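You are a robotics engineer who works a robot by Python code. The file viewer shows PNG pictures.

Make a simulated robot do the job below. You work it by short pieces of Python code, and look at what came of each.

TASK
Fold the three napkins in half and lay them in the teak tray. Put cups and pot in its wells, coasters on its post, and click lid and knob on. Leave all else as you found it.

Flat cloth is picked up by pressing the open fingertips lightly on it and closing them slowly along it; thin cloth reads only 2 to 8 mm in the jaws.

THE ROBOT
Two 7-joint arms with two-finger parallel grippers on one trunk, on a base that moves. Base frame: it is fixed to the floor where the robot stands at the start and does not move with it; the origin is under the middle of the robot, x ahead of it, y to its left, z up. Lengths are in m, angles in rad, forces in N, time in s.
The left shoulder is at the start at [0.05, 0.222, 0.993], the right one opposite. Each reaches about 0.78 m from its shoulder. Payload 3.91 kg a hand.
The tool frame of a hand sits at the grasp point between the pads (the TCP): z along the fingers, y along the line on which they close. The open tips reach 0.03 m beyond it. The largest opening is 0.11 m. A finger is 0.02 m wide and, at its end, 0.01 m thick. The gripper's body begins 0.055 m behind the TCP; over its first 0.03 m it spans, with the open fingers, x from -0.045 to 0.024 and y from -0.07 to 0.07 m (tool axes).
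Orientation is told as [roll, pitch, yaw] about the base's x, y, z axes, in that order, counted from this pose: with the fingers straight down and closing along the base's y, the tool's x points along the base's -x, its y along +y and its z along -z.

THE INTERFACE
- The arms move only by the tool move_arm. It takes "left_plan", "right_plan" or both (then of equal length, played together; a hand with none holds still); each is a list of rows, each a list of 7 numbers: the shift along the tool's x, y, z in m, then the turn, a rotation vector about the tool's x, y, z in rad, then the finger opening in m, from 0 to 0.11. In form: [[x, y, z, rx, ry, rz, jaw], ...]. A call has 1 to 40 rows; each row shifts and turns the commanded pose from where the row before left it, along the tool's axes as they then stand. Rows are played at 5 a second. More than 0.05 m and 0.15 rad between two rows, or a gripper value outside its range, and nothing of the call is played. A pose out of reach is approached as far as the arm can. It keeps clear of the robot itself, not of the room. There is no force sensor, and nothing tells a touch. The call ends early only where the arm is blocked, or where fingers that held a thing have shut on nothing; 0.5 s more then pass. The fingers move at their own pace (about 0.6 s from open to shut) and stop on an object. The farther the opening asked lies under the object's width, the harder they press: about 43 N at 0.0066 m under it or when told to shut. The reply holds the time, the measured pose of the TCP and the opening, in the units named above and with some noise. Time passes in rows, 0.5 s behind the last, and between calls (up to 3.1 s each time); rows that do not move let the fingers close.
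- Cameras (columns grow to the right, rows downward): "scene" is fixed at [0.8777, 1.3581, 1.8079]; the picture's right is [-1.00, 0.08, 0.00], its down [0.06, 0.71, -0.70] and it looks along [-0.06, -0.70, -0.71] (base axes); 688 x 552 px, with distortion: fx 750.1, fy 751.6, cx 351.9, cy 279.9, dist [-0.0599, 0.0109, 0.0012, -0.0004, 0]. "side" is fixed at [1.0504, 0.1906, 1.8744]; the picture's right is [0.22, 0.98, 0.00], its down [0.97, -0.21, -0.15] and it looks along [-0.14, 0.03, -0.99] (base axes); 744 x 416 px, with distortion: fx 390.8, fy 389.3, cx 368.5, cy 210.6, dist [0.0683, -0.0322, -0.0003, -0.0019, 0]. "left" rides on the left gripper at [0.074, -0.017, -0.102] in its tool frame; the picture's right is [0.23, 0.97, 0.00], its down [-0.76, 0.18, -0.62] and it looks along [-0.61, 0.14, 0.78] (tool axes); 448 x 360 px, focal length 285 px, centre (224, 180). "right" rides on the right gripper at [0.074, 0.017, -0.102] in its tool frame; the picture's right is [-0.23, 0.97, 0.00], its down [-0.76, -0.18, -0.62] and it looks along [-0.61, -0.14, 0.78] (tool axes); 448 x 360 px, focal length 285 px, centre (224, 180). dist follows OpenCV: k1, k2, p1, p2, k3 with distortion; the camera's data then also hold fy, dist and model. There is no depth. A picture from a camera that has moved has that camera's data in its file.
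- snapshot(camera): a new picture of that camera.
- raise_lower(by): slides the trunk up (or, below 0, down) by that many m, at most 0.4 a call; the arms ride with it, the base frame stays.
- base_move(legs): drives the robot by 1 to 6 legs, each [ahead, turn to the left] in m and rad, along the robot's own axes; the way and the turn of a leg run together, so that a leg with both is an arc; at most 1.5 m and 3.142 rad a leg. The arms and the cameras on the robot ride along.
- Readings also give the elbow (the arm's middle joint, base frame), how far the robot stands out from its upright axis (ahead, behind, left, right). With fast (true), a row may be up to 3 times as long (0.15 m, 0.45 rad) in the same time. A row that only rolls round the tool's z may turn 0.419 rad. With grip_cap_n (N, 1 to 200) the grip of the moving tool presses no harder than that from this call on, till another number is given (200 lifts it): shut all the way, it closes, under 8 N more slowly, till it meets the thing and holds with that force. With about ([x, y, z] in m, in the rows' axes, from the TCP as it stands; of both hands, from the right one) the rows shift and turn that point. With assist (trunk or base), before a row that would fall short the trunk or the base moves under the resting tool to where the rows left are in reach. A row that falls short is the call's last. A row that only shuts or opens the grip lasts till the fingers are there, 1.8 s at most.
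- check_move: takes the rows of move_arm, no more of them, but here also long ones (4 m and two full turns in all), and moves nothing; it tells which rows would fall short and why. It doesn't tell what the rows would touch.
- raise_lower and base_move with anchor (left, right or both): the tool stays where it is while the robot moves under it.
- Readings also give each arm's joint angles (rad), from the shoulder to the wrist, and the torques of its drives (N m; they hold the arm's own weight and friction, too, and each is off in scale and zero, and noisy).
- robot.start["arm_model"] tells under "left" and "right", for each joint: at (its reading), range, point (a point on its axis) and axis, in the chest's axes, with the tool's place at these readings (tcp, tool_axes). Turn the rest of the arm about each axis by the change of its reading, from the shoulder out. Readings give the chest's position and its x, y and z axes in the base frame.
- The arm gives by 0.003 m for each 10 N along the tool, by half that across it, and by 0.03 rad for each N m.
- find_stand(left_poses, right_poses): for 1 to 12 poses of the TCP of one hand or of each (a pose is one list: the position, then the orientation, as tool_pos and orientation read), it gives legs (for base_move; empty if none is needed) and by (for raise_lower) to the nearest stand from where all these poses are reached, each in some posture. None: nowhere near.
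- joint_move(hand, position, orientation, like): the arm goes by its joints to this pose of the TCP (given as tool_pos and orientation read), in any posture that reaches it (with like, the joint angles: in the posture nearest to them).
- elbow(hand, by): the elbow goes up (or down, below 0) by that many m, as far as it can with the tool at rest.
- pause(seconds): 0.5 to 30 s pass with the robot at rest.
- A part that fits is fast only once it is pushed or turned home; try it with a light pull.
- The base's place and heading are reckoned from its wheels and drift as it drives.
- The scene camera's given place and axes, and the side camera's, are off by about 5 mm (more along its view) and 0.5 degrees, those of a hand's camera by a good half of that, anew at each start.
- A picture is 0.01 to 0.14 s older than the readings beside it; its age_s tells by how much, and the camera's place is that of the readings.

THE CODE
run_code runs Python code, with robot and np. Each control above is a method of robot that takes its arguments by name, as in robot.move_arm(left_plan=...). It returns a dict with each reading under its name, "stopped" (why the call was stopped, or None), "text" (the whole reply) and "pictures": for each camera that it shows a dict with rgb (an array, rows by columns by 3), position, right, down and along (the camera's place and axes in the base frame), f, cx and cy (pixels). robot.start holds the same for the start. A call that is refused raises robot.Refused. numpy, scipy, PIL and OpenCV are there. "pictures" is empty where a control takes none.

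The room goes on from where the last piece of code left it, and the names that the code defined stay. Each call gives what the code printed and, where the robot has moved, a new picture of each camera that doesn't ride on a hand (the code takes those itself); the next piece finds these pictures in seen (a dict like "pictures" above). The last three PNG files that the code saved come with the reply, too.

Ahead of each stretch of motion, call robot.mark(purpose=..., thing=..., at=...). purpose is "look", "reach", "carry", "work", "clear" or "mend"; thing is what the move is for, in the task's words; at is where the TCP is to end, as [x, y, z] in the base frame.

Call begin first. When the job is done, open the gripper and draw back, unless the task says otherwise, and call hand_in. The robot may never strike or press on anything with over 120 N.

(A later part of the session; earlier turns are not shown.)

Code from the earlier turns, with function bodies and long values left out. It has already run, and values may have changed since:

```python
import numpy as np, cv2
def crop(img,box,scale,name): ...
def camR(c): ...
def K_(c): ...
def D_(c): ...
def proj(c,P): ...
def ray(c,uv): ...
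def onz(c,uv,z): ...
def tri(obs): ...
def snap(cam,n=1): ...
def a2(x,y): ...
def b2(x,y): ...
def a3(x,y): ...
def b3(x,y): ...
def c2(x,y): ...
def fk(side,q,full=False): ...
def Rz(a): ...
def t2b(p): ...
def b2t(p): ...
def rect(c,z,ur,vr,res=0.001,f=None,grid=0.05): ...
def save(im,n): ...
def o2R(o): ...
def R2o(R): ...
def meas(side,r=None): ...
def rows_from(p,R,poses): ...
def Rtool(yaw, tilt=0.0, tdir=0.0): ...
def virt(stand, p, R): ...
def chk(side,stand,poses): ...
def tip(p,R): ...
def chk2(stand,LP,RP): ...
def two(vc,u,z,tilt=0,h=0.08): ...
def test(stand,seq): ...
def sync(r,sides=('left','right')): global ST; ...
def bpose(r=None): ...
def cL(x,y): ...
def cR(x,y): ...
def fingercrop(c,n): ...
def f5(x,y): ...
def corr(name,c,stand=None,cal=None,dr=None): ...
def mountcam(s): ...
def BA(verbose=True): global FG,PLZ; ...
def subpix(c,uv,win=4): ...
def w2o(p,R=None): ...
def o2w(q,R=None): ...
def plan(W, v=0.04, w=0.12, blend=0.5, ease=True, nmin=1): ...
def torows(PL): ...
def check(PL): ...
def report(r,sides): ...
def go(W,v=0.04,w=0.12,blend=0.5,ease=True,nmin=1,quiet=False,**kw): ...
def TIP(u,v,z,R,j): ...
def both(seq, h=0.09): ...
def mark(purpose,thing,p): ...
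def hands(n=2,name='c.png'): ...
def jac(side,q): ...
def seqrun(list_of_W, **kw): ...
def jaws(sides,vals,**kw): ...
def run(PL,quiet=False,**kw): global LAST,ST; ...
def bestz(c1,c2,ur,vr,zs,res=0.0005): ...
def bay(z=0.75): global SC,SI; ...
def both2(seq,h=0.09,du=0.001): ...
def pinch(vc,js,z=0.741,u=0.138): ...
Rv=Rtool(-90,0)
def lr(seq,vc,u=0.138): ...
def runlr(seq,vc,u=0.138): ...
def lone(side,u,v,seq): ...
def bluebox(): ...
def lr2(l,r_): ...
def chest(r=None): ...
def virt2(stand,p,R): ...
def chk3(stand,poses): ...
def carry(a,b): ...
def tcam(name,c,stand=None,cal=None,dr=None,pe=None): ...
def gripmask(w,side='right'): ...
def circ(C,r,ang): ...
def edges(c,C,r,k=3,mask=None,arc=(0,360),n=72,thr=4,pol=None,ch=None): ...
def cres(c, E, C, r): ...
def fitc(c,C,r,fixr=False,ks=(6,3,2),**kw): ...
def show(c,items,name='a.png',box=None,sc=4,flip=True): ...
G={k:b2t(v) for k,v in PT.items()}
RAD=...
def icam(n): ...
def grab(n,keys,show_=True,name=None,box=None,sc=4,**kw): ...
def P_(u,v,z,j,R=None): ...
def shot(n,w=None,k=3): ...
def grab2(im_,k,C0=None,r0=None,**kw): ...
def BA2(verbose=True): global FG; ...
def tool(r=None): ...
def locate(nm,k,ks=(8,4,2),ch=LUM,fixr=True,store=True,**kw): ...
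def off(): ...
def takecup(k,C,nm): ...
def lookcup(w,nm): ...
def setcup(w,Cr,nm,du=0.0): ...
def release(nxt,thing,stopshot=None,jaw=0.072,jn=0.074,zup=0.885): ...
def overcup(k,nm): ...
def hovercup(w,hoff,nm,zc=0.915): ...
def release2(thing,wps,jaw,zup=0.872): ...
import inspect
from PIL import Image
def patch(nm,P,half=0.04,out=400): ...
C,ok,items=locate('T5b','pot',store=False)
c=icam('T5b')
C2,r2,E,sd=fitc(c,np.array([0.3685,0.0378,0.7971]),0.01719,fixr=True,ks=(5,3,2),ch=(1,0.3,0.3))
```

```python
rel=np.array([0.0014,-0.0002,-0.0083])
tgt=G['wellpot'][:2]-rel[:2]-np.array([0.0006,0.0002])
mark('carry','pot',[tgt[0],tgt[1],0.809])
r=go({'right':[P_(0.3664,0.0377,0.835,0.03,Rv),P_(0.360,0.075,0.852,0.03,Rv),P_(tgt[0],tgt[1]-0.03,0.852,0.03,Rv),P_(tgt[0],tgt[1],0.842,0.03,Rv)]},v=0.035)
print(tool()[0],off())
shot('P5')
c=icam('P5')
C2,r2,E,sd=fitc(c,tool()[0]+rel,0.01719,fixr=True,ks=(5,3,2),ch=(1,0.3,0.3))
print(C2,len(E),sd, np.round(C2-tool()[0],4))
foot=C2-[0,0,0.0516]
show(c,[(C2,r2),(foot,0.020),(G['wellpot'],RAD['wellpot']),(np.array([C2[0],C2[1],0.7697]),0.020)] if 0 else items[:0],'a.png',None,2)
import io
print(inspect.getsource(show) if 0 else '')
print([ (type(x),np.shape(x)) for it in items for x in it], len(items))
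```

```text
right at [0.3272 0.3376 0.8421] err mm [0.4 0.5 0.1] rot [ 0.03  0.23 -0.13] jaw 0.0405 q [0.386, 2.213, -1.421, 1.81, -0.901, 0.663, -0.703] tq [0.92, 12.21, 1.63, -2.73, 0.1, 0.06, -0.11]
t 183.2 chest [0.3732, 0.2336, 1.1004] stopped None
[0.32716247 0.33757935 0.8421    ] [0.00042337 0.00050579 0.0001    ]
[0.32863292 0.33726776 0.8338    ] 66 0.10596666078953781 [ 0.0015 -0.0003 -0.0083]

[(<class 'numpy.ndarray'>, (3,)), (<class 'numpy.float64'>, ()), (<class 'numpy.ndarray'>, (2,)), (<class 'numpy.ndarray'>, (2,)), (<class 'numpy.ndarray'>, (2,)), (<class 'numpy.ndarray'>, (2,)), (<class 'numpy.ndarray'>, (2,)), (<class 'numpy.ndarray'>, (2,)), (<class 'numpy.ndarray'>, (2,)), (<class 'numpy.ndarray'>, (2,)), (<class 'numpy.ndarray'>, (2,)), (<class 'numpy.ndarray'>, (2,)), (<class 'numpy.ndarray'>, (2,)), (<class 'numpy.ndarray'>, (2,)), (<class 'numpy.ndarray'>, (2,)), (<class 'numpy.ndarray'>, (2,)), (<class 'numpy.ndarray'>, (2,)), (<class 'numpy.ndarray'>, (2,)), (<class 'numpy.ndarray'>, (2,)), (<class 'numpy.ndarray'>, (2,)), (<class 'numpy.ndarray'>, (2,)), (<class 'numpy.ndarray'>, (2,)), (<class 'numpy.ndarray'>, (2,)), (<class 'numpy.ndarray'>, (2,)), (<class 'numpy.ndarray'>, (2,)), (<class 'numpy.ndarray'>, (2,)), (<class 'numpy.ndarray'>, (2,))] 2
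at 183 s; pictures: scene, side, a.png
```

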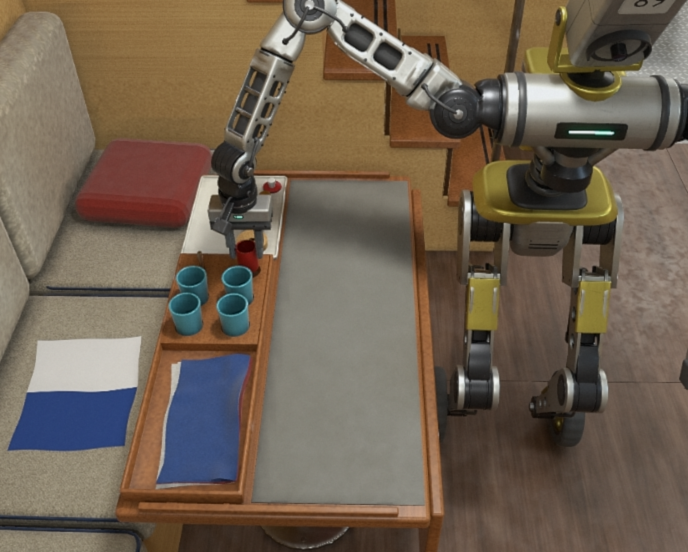

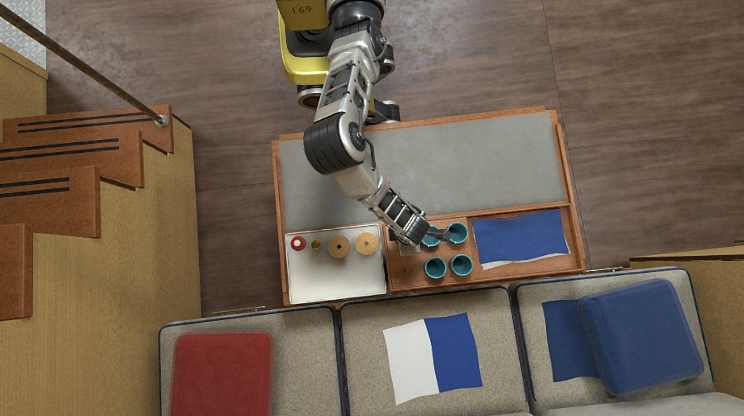

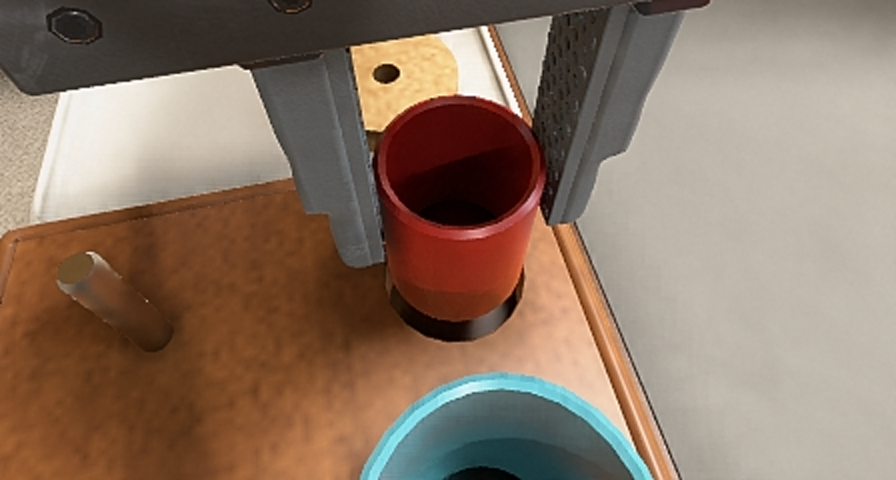

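```python
def ring(c,C,r,n=72):
    a=np.linspace(0,2*np.pi,n+1)
    P=np.c_[C[0]+r*np.cos(a),C[1]+r*np.sin(a),np.full(n+1,C[2])]
    return np.array([np.ravel(proj(c,p)) for p in P])
import cv2
def draw(c,rings,name='a.png',box=None,sc=5,pts=None,flip=True):
    x0,y0,x1,y1=box if box is not None else (0,0,c['rgb'].shape[1],c['rgb'].shape[0])
    x0=max(0,int(x0));y0=max(0,int(y0));x1=int(x1);y1=int(y1)
    big=cv2.resize(np.ascontiguousarray(c['rgb'][y0:y1,x0:x1].astype(np.uint8)),None,fx=sc,fy=sc,interpolation=cv2.INTER_CUBIC)
    cols=[(0,255,0),(0,255,255),(255,0,255),(0,0,255),(255,255,0),(255,128,0)]
    for i,(C_,r_) in enumerate(rings):
        p=ring(c,C_,r_)
        cv2.polylines(big,[np.int32(((p-[x0,y0]+.5)*sc-.5)*16)],False,cols[i%6],1,cv2.LINE_AA,4)
    if pts is not None:
        for p in pts: cv2.circle(big,tuple(np.int32((np.array(p)-[x0,y0]+.5)*sc-.5)),1,(255,0,255),-1)
    im=Image.fromarray(big)
    if flip: im=im.rotate(180)
    if name: im.save(name)
    return im
Cw,rw,E,sd=fitc(c,G['wellpot'],RAD['wellpot'],fixr=True,ks=(3,2,2),arc=(20,160))
print(Cw,len(E),sd)
draw(c,[(G['wellpot'],RAD['wellpot']),(C2-[0,0,0.0516],0.020),(G['posttop'],0.004),(G['posttop']-[0,0,0.0487],0.005)],'a.png',(150,130,448,300),5,pts=E if np.ndim(E)==2 and np.shape(E)[1]==2 else None)
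```

```text
[0.32849575 0.33701139 0.76966097] 28 0.2157111524851293
at 183 s; pictures: a.png
```

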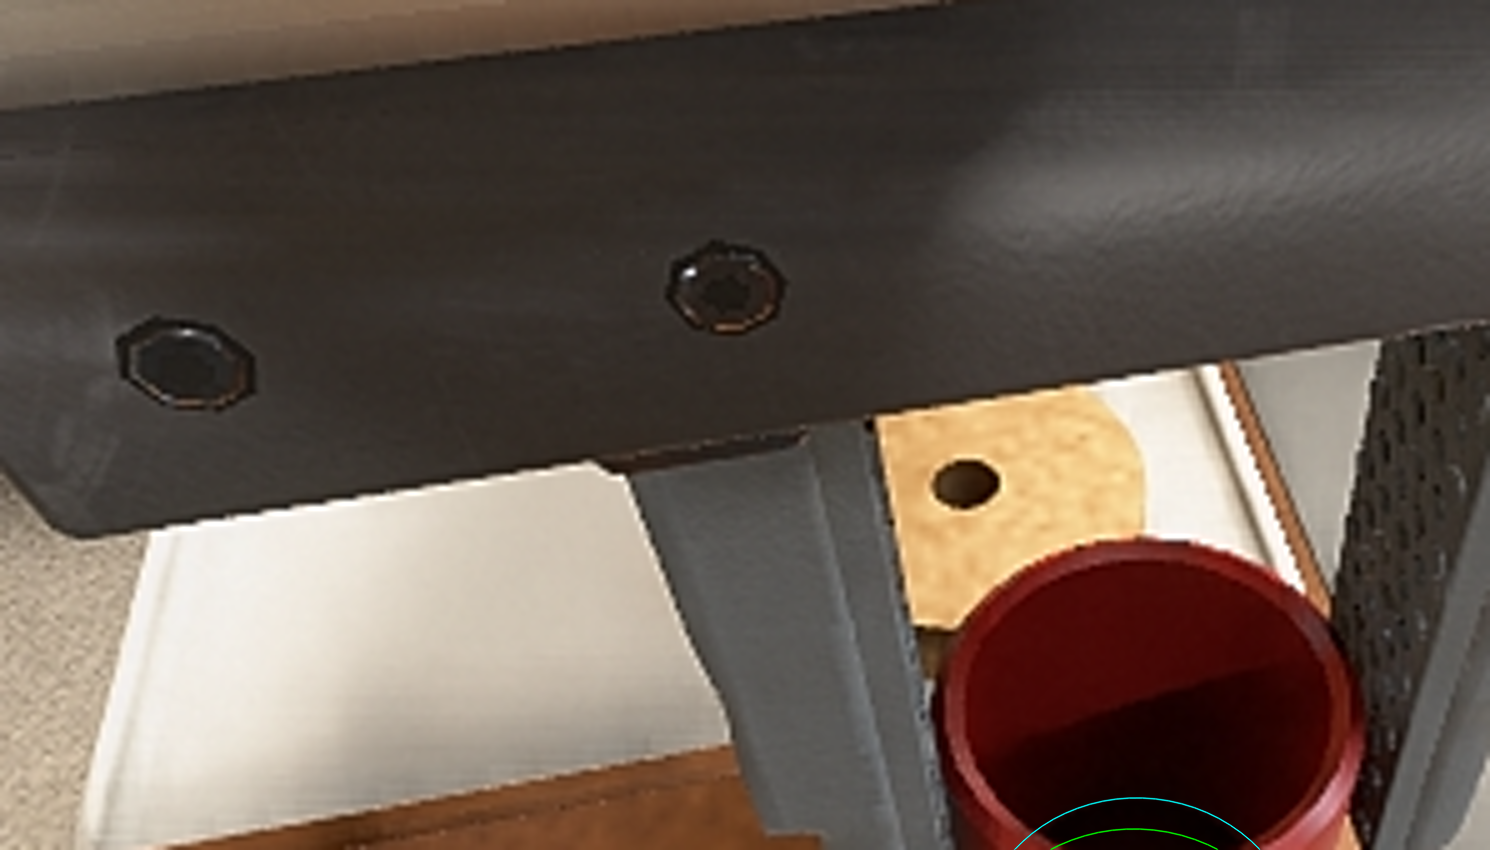

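```python
r=go({'right':[P_(tgt[0],tgt[1]-0.0002,0.808,0.03,Rv)]},v=0.015)
print(tool()[0],off())
shot('S5')
c=icam('S5')
C2,r2,E,sd=fitc(c,tool()[0]+rel,0.01719,fixr=True,ks=(5,3,2),ch=(1,0.3,0.3))
print(C2,len(E),sd, np.round(C2-tool()[0],4))
draw(c,[(G['wellpot'],RAD['wellpot']),(C2,r2),(G['posttop'],0.004),(G['posttop']-[0,0,0.0487],0.005)],'a.png',(130,30,448,230),4)
```

```text
right at [0.3275 0.3368 0.8087] err mm [ 0.7 -0.1  0.7] rot [ 0.14  0.21 -0.13] jaw 0.0405 q [0.363, 2.126, -1.456, 1.775, -0.925, 0.586, -0.686] tq [0.24, 11.47, 1.63, -2.97, -0.03, 0.08, -0.12]
t 184.3 chest [0.3733, 0.2336, 1.1004] stopped None
[0.32746898 0.33681381 0.8087    ] [ 7.29875382e-04 -5.97541281e-05  7.00000000e-04]
[0.32894092 0.3364902  0.8004    ] 66 0.09574539509920782 [ 0.0015 -0.0003 -0.0083]
at 184 s; pictures: scene, side, a.png
```

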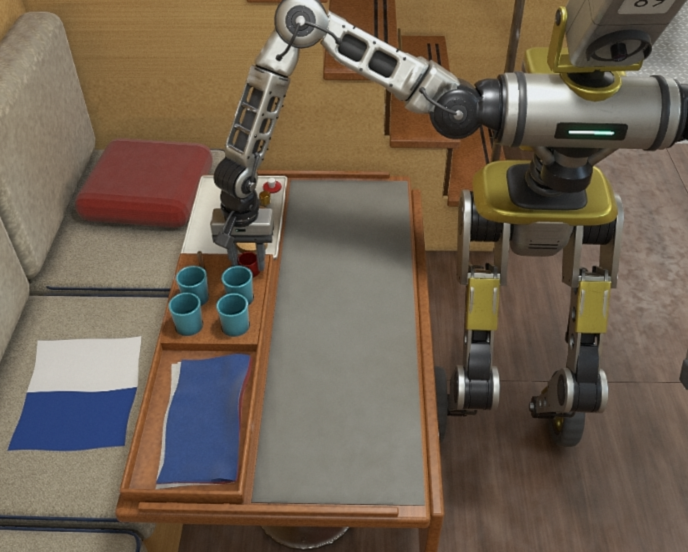

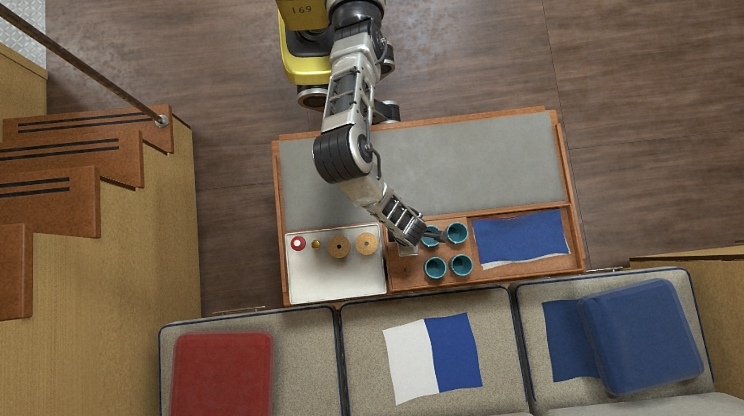

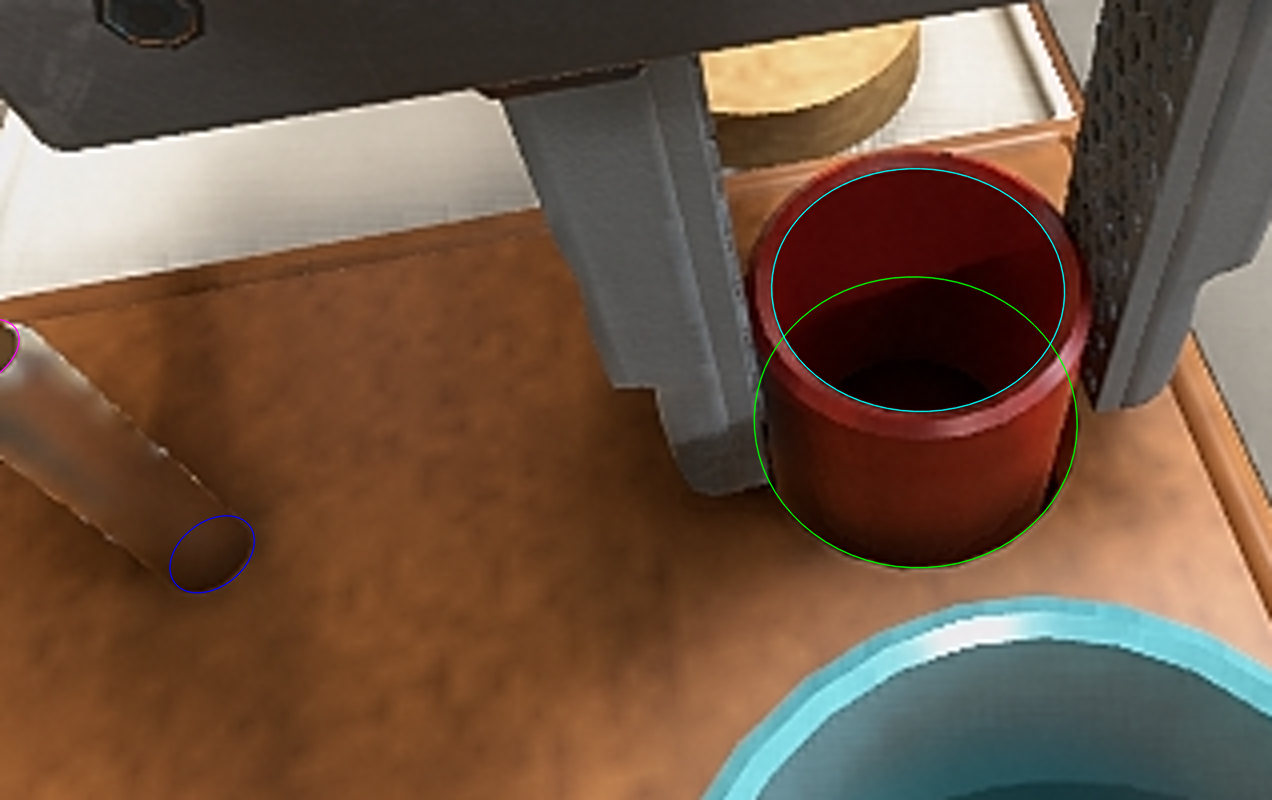

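```python
ims=[]
for n in ['P5','S5','U3','U4']:
    c=icam(n)
    p=np.ravel(proj(c,G['posttop']-[0,0,0.02]))
    print(n,np.round(c['position'],3),np.round(p))
    if not(0<p[0]<448 and 0<p[1]<360): continue
    x0=int(np.clip(p[0]-45,0,448-90)); y0=int(np.clip(p[1]-45,0,360-90))
    ims.append(draw(c,[(G['posttop'],0.004),(G['posttop']-[0,0,0.0487],0.005)],None,(x0,y0,x0+90,y0+90),7))
W_=Image.new('RGB',(1260,1260))
for i,im in enumerate(ims): W_.paste(im,(630*(i%2),630*(i//2)))
W_.save('a.png')
c=icam('H4')
draw(c,[(G['coaster1h'],0.0315),(G['coaster2h'],0.0315),(G['coaster2h']-[0,0,0.0156],0.0315)],'b.png',(0,0,260,240),5)
```

```text
P5 [0.349 0.411 0.945] [390.  89.]
S5 [0.349 0.41  0.911] [425. 117.]
U3 [0.444 0.409 0.978] [214.  98.]
U4 [0.368 0.403 0.983] [333.  63.]
at 184 s; pictures: a.png, b.png
```

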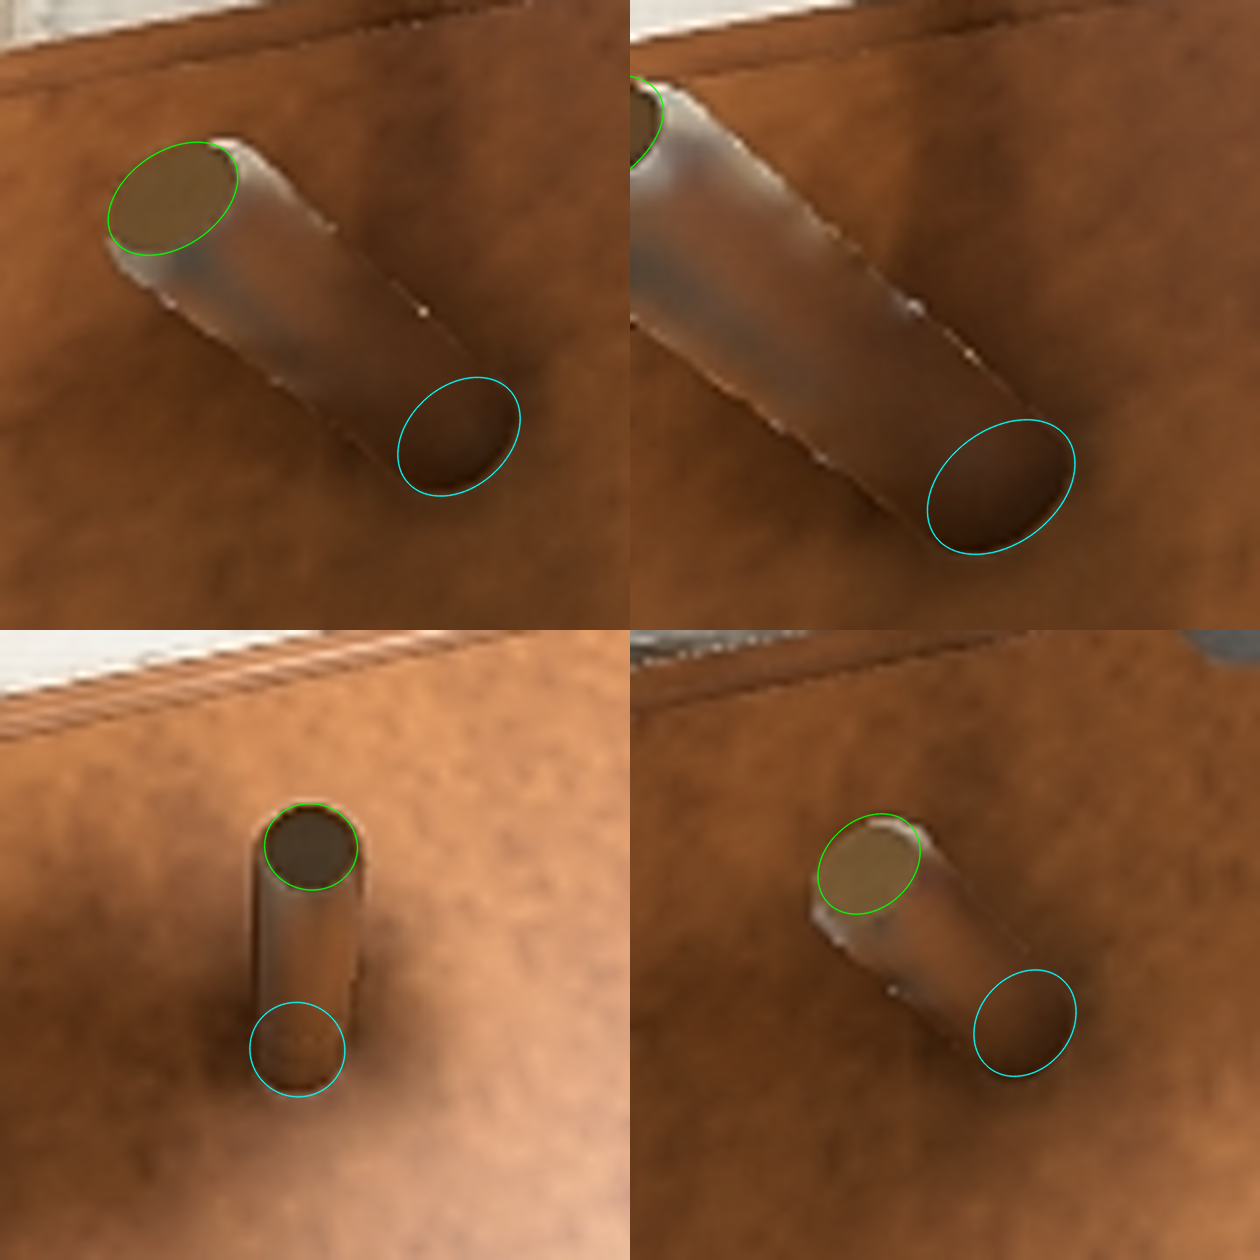

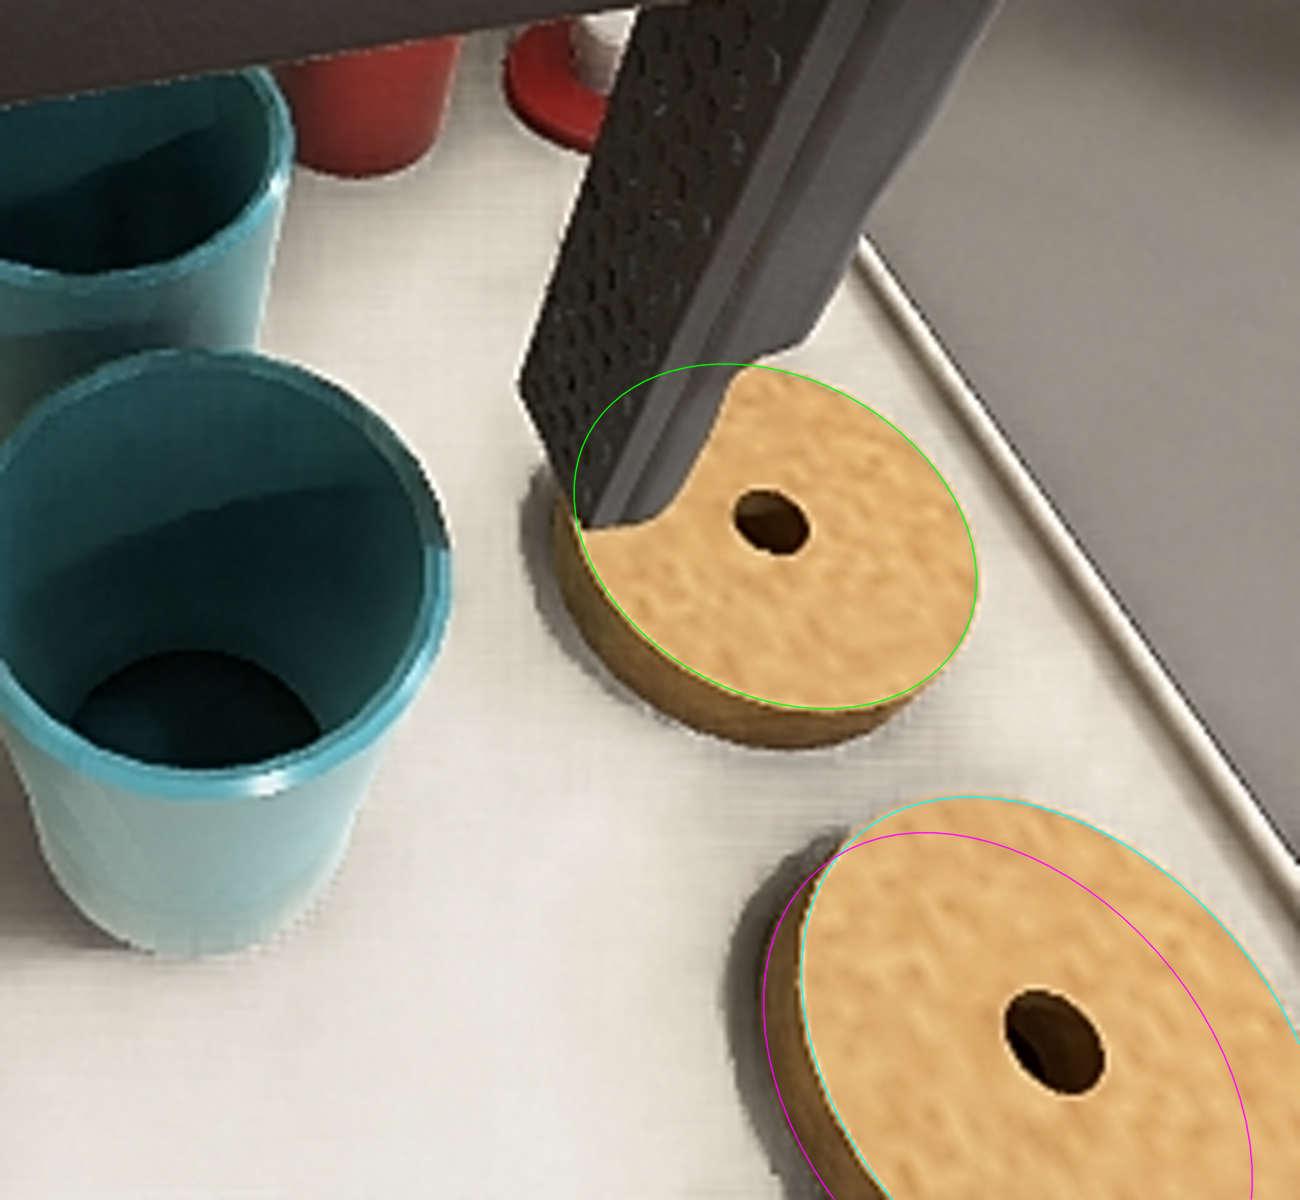

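```python
c=icam('H4')
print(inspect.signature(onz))
for z in (0.7455,0.749,0.753):
    print(z,[np.round(onz(c,[260-x/5-.5,240-y/5-.5],z),4) for x,y in [(858,258),(1280,900),(1100,625)]])
c=icam('T5b')
draw(c,[],'a.png',(0,0,200,200),6)
```

```text
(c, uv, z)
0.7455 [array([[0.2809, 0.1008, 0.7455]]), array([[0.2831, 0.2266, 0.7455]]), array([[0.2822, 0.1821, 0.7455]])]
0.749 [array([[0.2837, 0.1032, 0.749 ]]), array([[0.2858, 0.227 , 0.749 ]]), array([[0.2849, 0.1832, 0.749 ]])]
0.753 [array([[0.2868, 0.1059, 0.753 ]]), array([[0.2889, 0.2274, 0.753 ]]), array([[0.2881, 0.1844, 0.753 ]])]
at 184 s; pictures: a.png
```

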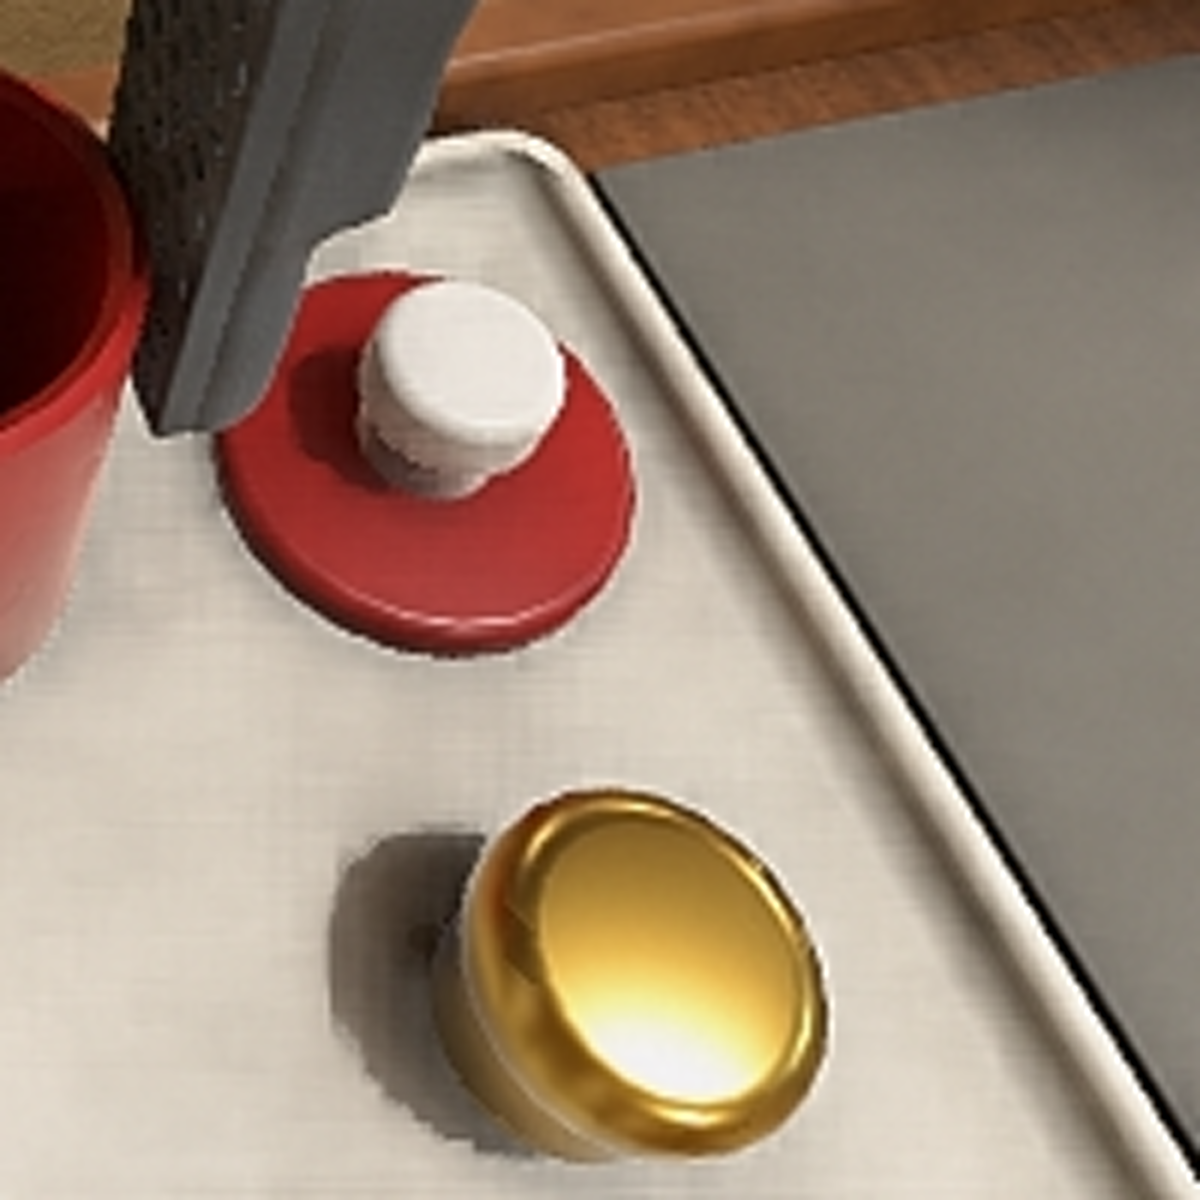

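```python
cA=icam('H4'); cB=icam('T5b')
for z in (0.7455,0.749,0.753,0.757):
    a=[np.ravel(onz(cA,[260-x/5-.5,240-y/5-.5],z)) for x,y in [(866,250),(1290,893)]]
    b=[np.ravel(onz(cB,[200-x/6-.5,200-y/6-.5],z)) for x,y in [(600,225),(1165,1150)]]
    ua=np.interp(0.105,[a[0][1],a[1][1]],[a[0][0],a[1][0]])
    print(z,np.round(a,4).tolist(),np.round(b,4).tolist())
```

```text
0.7455 [[0.2783, 0.0993, 0.7455], [0.2809, 0.2261, 0.7455]] [[0.2782, 0.0202, 0.7455], [0.2783, 0.1153, 0.7455]]
0.749 [[0.2811, 0.1017, 0.749], [0.2837, 0.2265, 0.749]] [[0.2806, 0.0221, 0.749], [0.2807, 0.1152, 0.749]]
0.753 [[0.2843, 0.1044, 0.753], [0.2869, 0.2269, 0.753]] [[0.2834, 0.0244, 0.753], [0.2834, 0.1151, 0.753]]
0.757 [[0.2875, 0.1072, 0.757], [0.29, 0.2273, 0.757]] [[0.2861, 0.0266, 0.757], [0.2862, 0.115, 0.757]]
at 184 s; pictures: none, as the robot has not moved
```

```python
mark('clear','pot',[tgt[0],tgt[1],0.84])
r=go({'right':[P_(tgt[0],tgt[1]-0.0002,0.808,0.054,Rv)]},nmin=2,quiet=True)
ch=G['coaster2h']
mark('reach','coaster',[ch[0]-0.002,ch[1],0.7805])
r=go({'right':[P_(tgt[0],tgt[1]-0.0002,0.838,0.060,Rv),P_(ch[0]-0.002,ch[1]+0.02,0.83,0.072,Rv),P_(ch[0]-0.002,ch[1],0.80,0.072,Rv)]},v=0.035)
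print(tool()[0],off())
shot('H9')
C,ok,items=locate('H9','coaster2h',store=False)
c=icam('H9')
draw(c,[(C,RAD['coaster2h']),(C,0.0315),(np.array([0.3289,0.3365,0.8004]),0.0172)],'a.png',(60,0,400,240),4)
```

```text
right at [0.3343 0.237  0.8004] err mm [ 0.7 -0.   0.4] rot [ 0.11 -0.02 -0.13] jaw 0.0704 q [0.609, 2.218, -1.843, 1.756, -0.829, 0.531, -1.012] tq [-2.26, 10.3, 1.17, -2.96, -0.03, 0.15, -0.06]
t 186.8 chest [0.3732, 0.2336, 1.1004] stopped None
[0.33434713 0.23702593 0.8004    ] [ 7.09549962e-04 -2.93735351e-05  4.00000000e-04]
H9 coaster2h offset mm [-0.   0.2] r 5.91 n 72 sd 0.06 from tool [  1.2   0.3 -39.3]
at 187 s; pictures: scene, side, a.png
```

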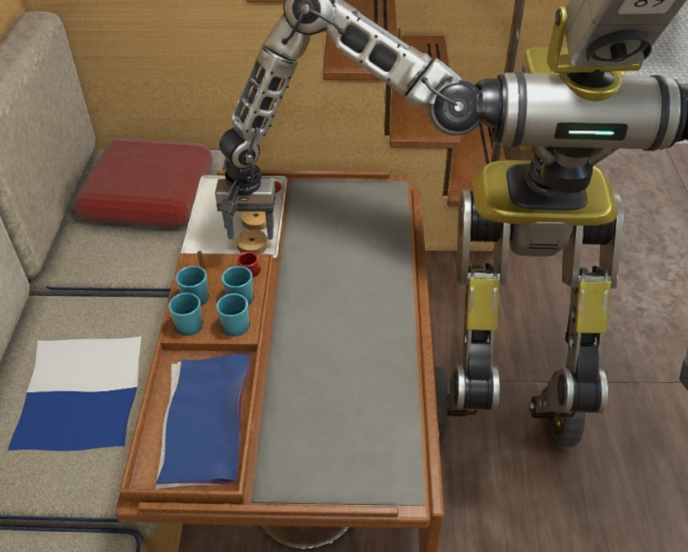

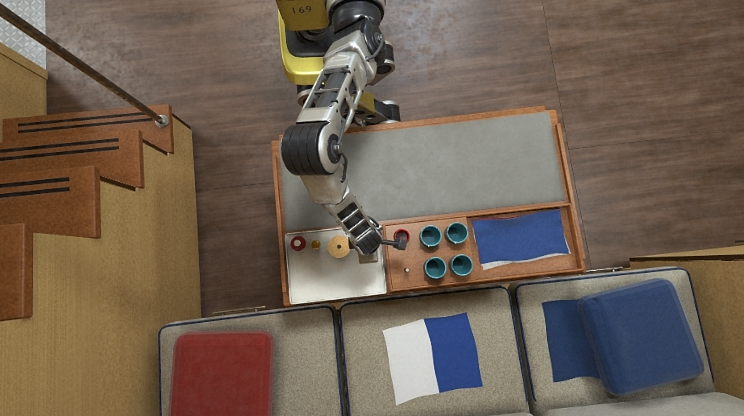

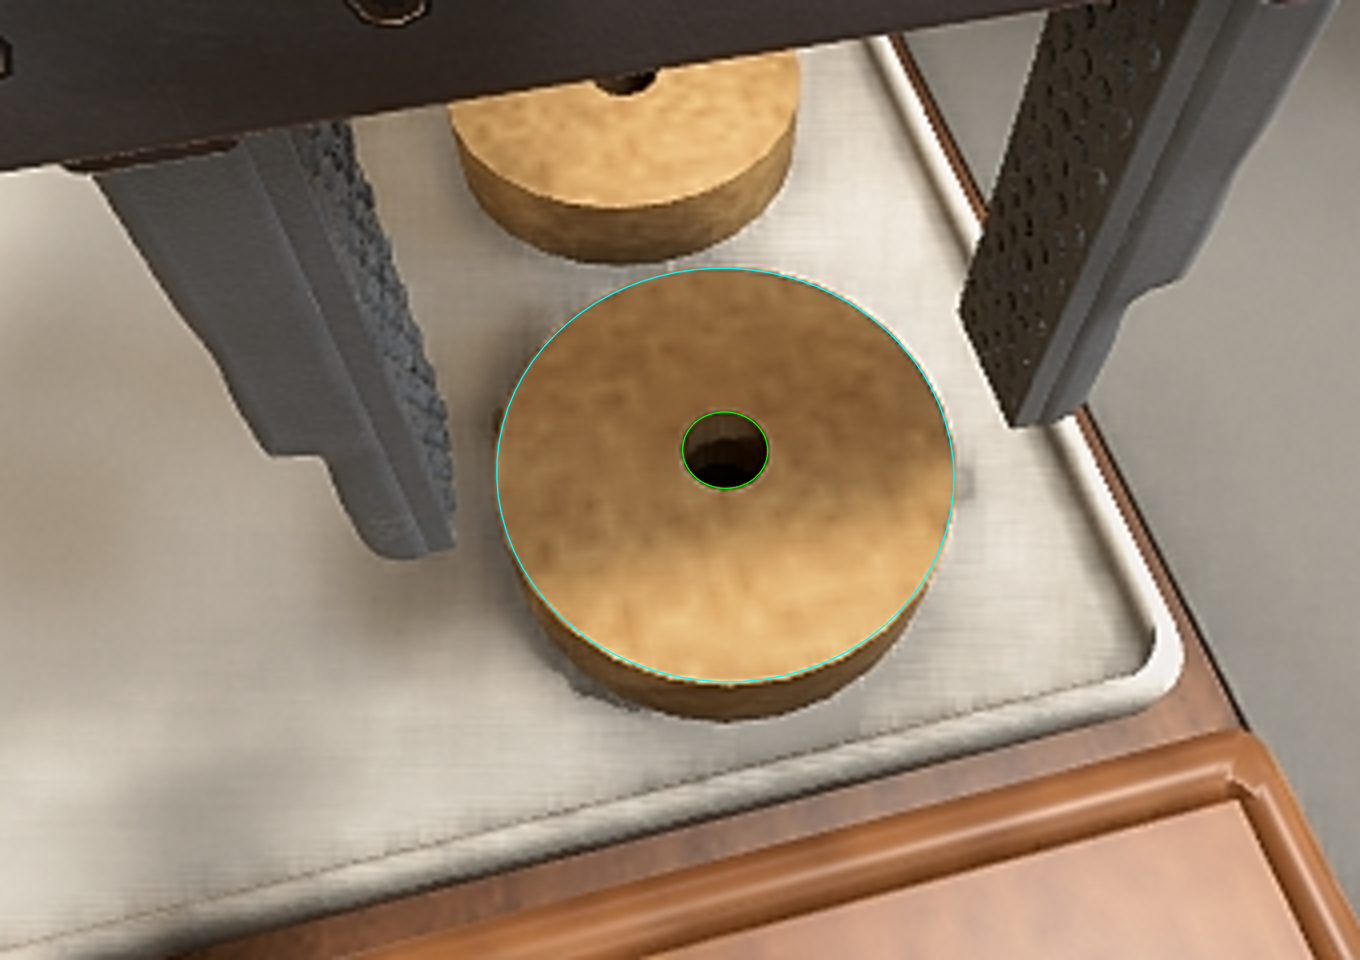

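```python
r=go({'right':[P_(ch[0]-0.002,ch[1]+0.0002,0.780,0.072,Rv)]},v=0.02)
print(tool()[0],off())
shot('T6a')
C,ok,items=locate('T6a','coaster2h',store=False)
d=C-tool()[0]
if ok and abs(d[0]-0.0014)<0.002 and abs(d[1])<0.002 and off()[2]<0.0012:
    r=jaws(('right',),[0.05],grip_cap_n=14)
    print(tool()[0],off())
    shot('T6b')
    C,ok,items=locate('T6b','coaster2h',store=False)
    c=icam('T6b')
else: c=icam('T6a')
draw(c,[(C,RAD['coaster2h']),(C,0.0315)],'a.png',(60,0,400,240),4)
```

```text
right at [0.3343 0.238  0.7804] err mm [0.7 0.8 0.4] rot [ 0.13  0.1  -0.13] jaw 0.0704 q [0.621, 2.159, -1.881, 1.73, -0.829, 0.489, -1.005] tq [-2.88, 10.41, 1.18, -2.5, -0.09, 0.03, -0.02]
t 187.5 chest [0.3733, 0.2337, 1.1004] stopped None
[0.33431077 0.23803026 0.7804    ] [0.00067319 0.00077496 0.0004    ]
T6a coaster2h offset mm [-0.2  1.4] r 5.91 n 72 sd 0.07 from tool [  1.1   0.4 -19.3]
right at [0.3344 0.2379 0.7806] err mm [0.8 0.7 0.6] rot [ 0.11 -0.02 -0.13] jaw 0.0636 q [0.62, 2.161, -1.881, 1.73, -0.829, 0.489, -1.005] tq [-2.18, 10.45, 1.05, -2.52, 0.0, 0.15, -0.1]
t 188.5 chest [0.3733, 0.2336, 1.1004] stopped None
[0.33442339 0.23794472 0.7806    ] [0.00078582 0.00068942 0.0006    ]
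T6b coaster2h offset mm [ 0.4 -0. ] r 5.91 n 72 sd 0.08 from tool [  1.6  -0.9 -19.5]
at 189 s; pictures: scene, side, a.png
```

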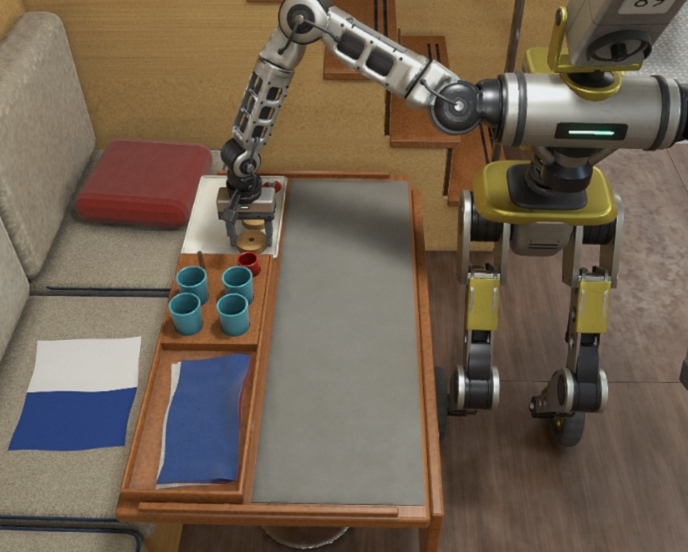

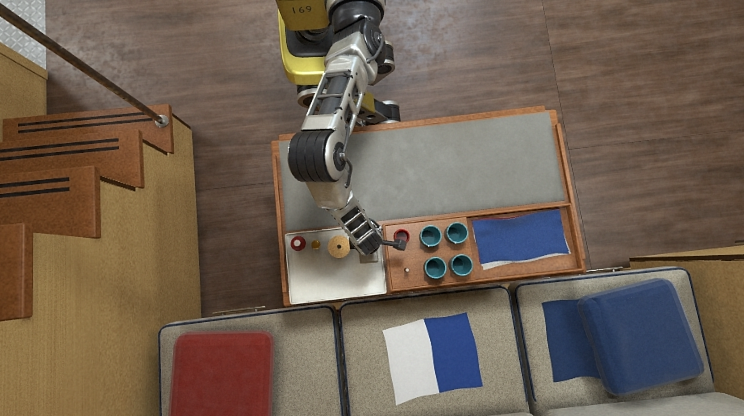

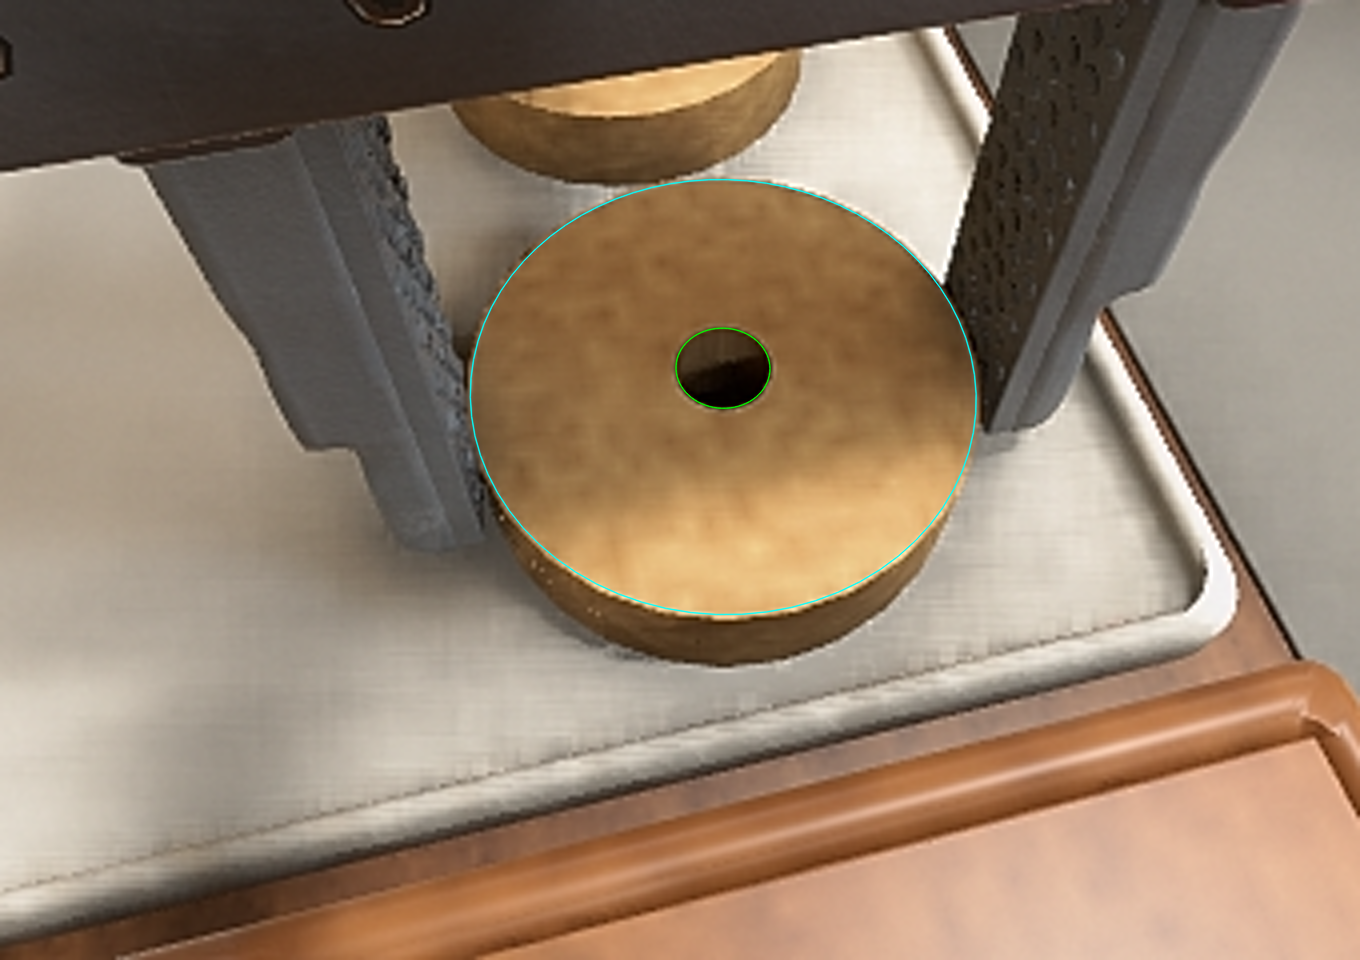

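```python
pt=G['posttop']
mark('carry','coaster',[pt[0]-0.002,pt[1],0.805])
r=go({'right':[P_(ch[0]-0.002,ch[1]+0.0002,0.803,0.05,Rv),P_(0.400,0.262,0.856,0.05,Rv),P_(pt[0]-0.0022,0.288,0.860,0.05,Rv)]},v=0.03)
print(tool()[0],off())
shot('Q1')
c=icam('Q1'); T=tool()[0]
Ch,_,E,sd=fitc(c,T+[0.0016,-0.0005,-0.0195],RAD['coaster2h'],fixr=True,ks=(6,3,2))
print('hole',np.round(Ch-T,4),len(E),sd)
Co,ro,E,sd=fitc(c,T+[0.0016,-0.0005,-0.0195],0.0315,fixr=False,ks=(4,3,2))
print('outer',np.round(Co-T,4),ro,len(E),sd)
Cp,rp,E,sd=fitc(c,pt,0.004,fixr=True,ks=(4,2,2))
print('post',np.round(Cp-pt,4),len(E),sd)
draw(c,[(Ch,RAD['coaster2h']),(Co,ro),(pt,0.004),(Cp,0.004),(pt-[0,0,0.0487],0.005)],'a.png',(100,0,350,220),5)
```

```text
right at [0.4193 0.288  0.8612] err mm [1.  0.  1.2] rot [ 0.02  0.11 -0.13] jaw 0.0636 q [0.607, 2.131, -1.583, 1.386, -0.787, 0.916, -1.049] tq [-1.64, 12.41, 2.01, -3.54, -0.04, 0.04, -0.02]
t 190.1 chest [0.3733, 0.2336, 1.0999] stopped None
[0.41932579 0.28800472 0.8612    ] [9.63502718e-04 4.72340204e-06 1.20000000e-03]
hole [ 0.0015 -0.001  -0.0195] 66 0.2590398466819504
outer [ 0.0015 -0.0008 -0.0195] 0.031864846007518516 67 0.19523079491753012
post [0.0001 0.0001 0.    ] 72 0.08447104936272877
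at 190 s; pictures: scene, side, a.png
```

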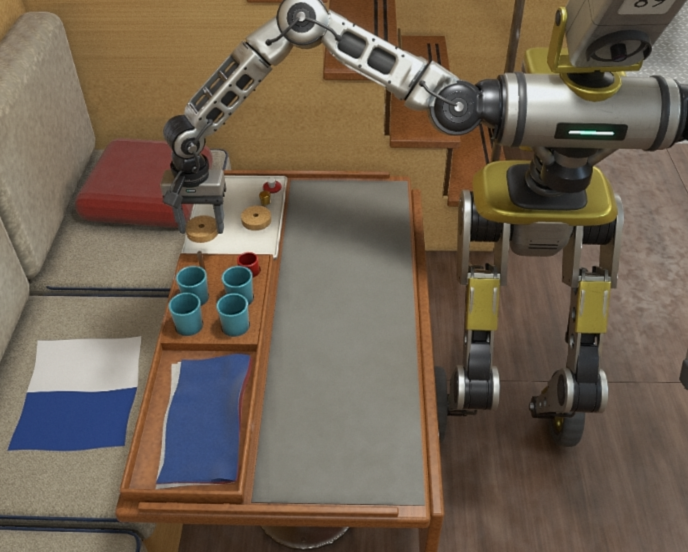

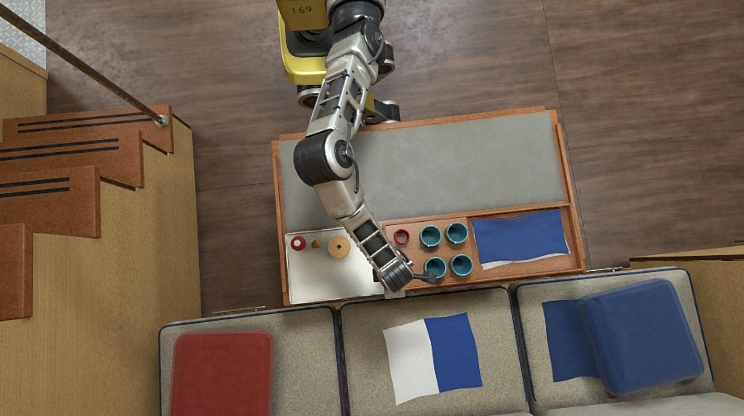

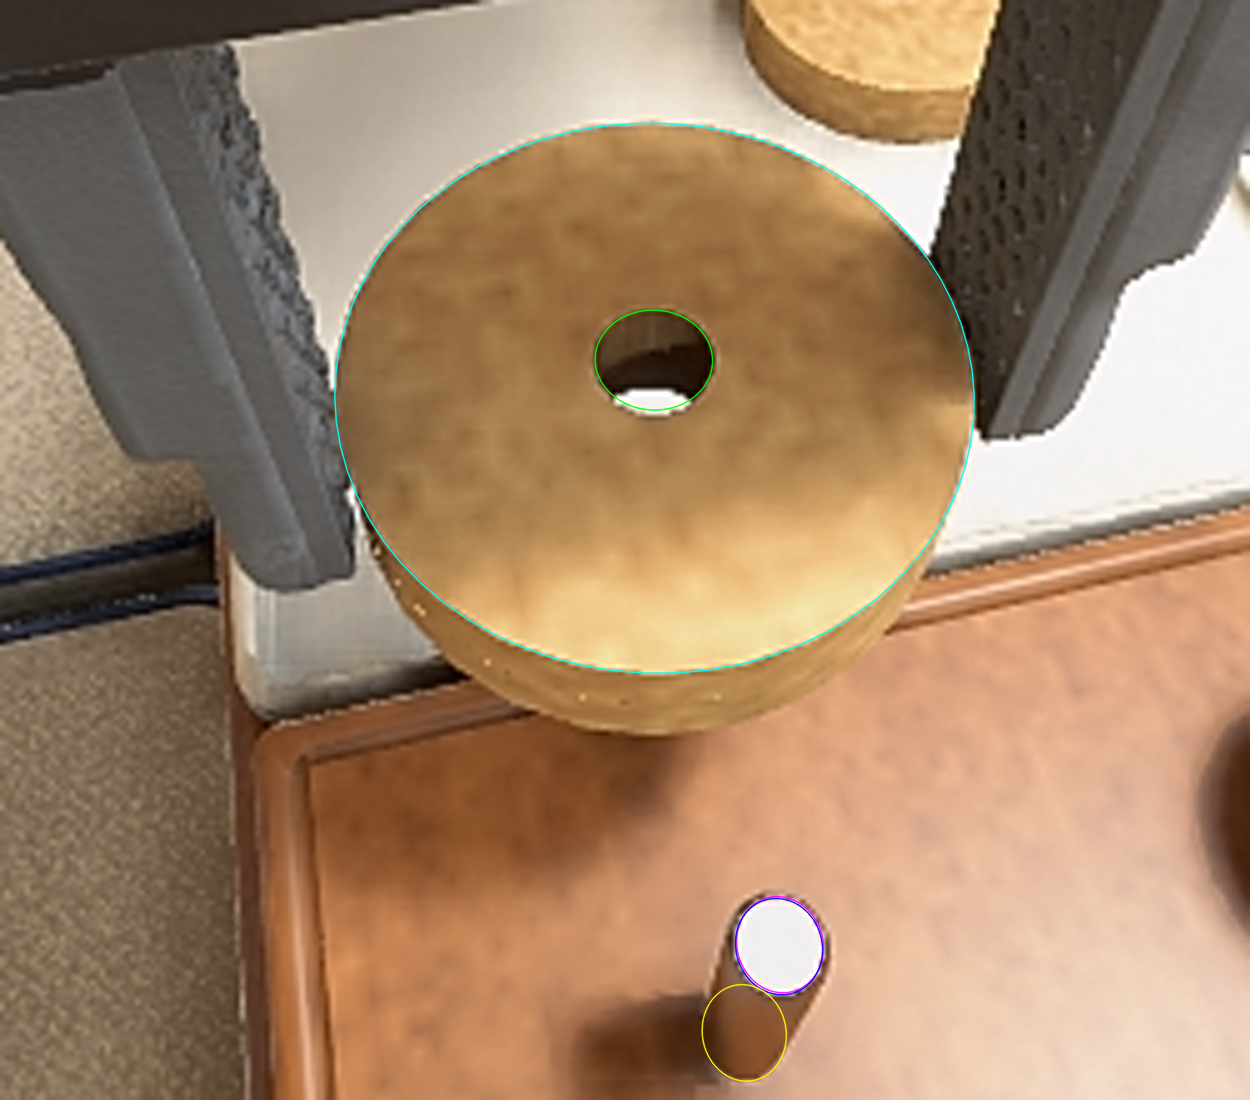

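```python
relc=np.array([0.0015,-0.0008,-0.0195])
want=np.array([0.4207,0.3371])-relc[:2]
cu,cv=want-[0.0008,0.0002]
r=go({'right':[P_(cu,cv-0.004,0.860,0.05,Rv),P_(cu,cv,0.857,0.05,Rv)]},v=0.025)
T=tool()[0]; print(T,off(),'err to want mm',np.round((T[:2]-want)*1e3,2))
shot('P6'); c=icam('P6'); T=tool()[0]
Co,ro,E,sd=fitc(c,T+relc,0.03186,fixr=True,ks=(4,3,2))
print('outer',np.round(Co-T,4),np.round(Co,4),len(E),sd)
draw(c,[(Co,RAD['coaster2h']),(Co,ro),(Co-[0,0,0.0158],0.006),(pt,0.004)],'a.png',(130,40,320,200),6)
```

```text
right at [0.4188 0.3381 0.8577] err mm [0.4 0.4 0.7] rot [ 0.    0.   -0.13] jaw 0.0636 q [0.52, 2.054, -1.426, 1.36, -0.841, 0.942, -0.925] tq [-0.04, 12.51, 2.52, -4.32, -0.05, 0.14, -0.02]
t 191.4 chest [0.3732, 0.2336, 1.0999] stopped None
[0.41883662 0.33810004 0.8577    ] [0.00043662 0.00040004 0.0007    ] err to want mm [-0.36  0.2 ]
outer [ 0.0015 -0.0007 -0.0195] [0.4203 0.3374 0.8382] 67 0.1995667095736386
at 191 s; pictures: scene, side, a.png
```

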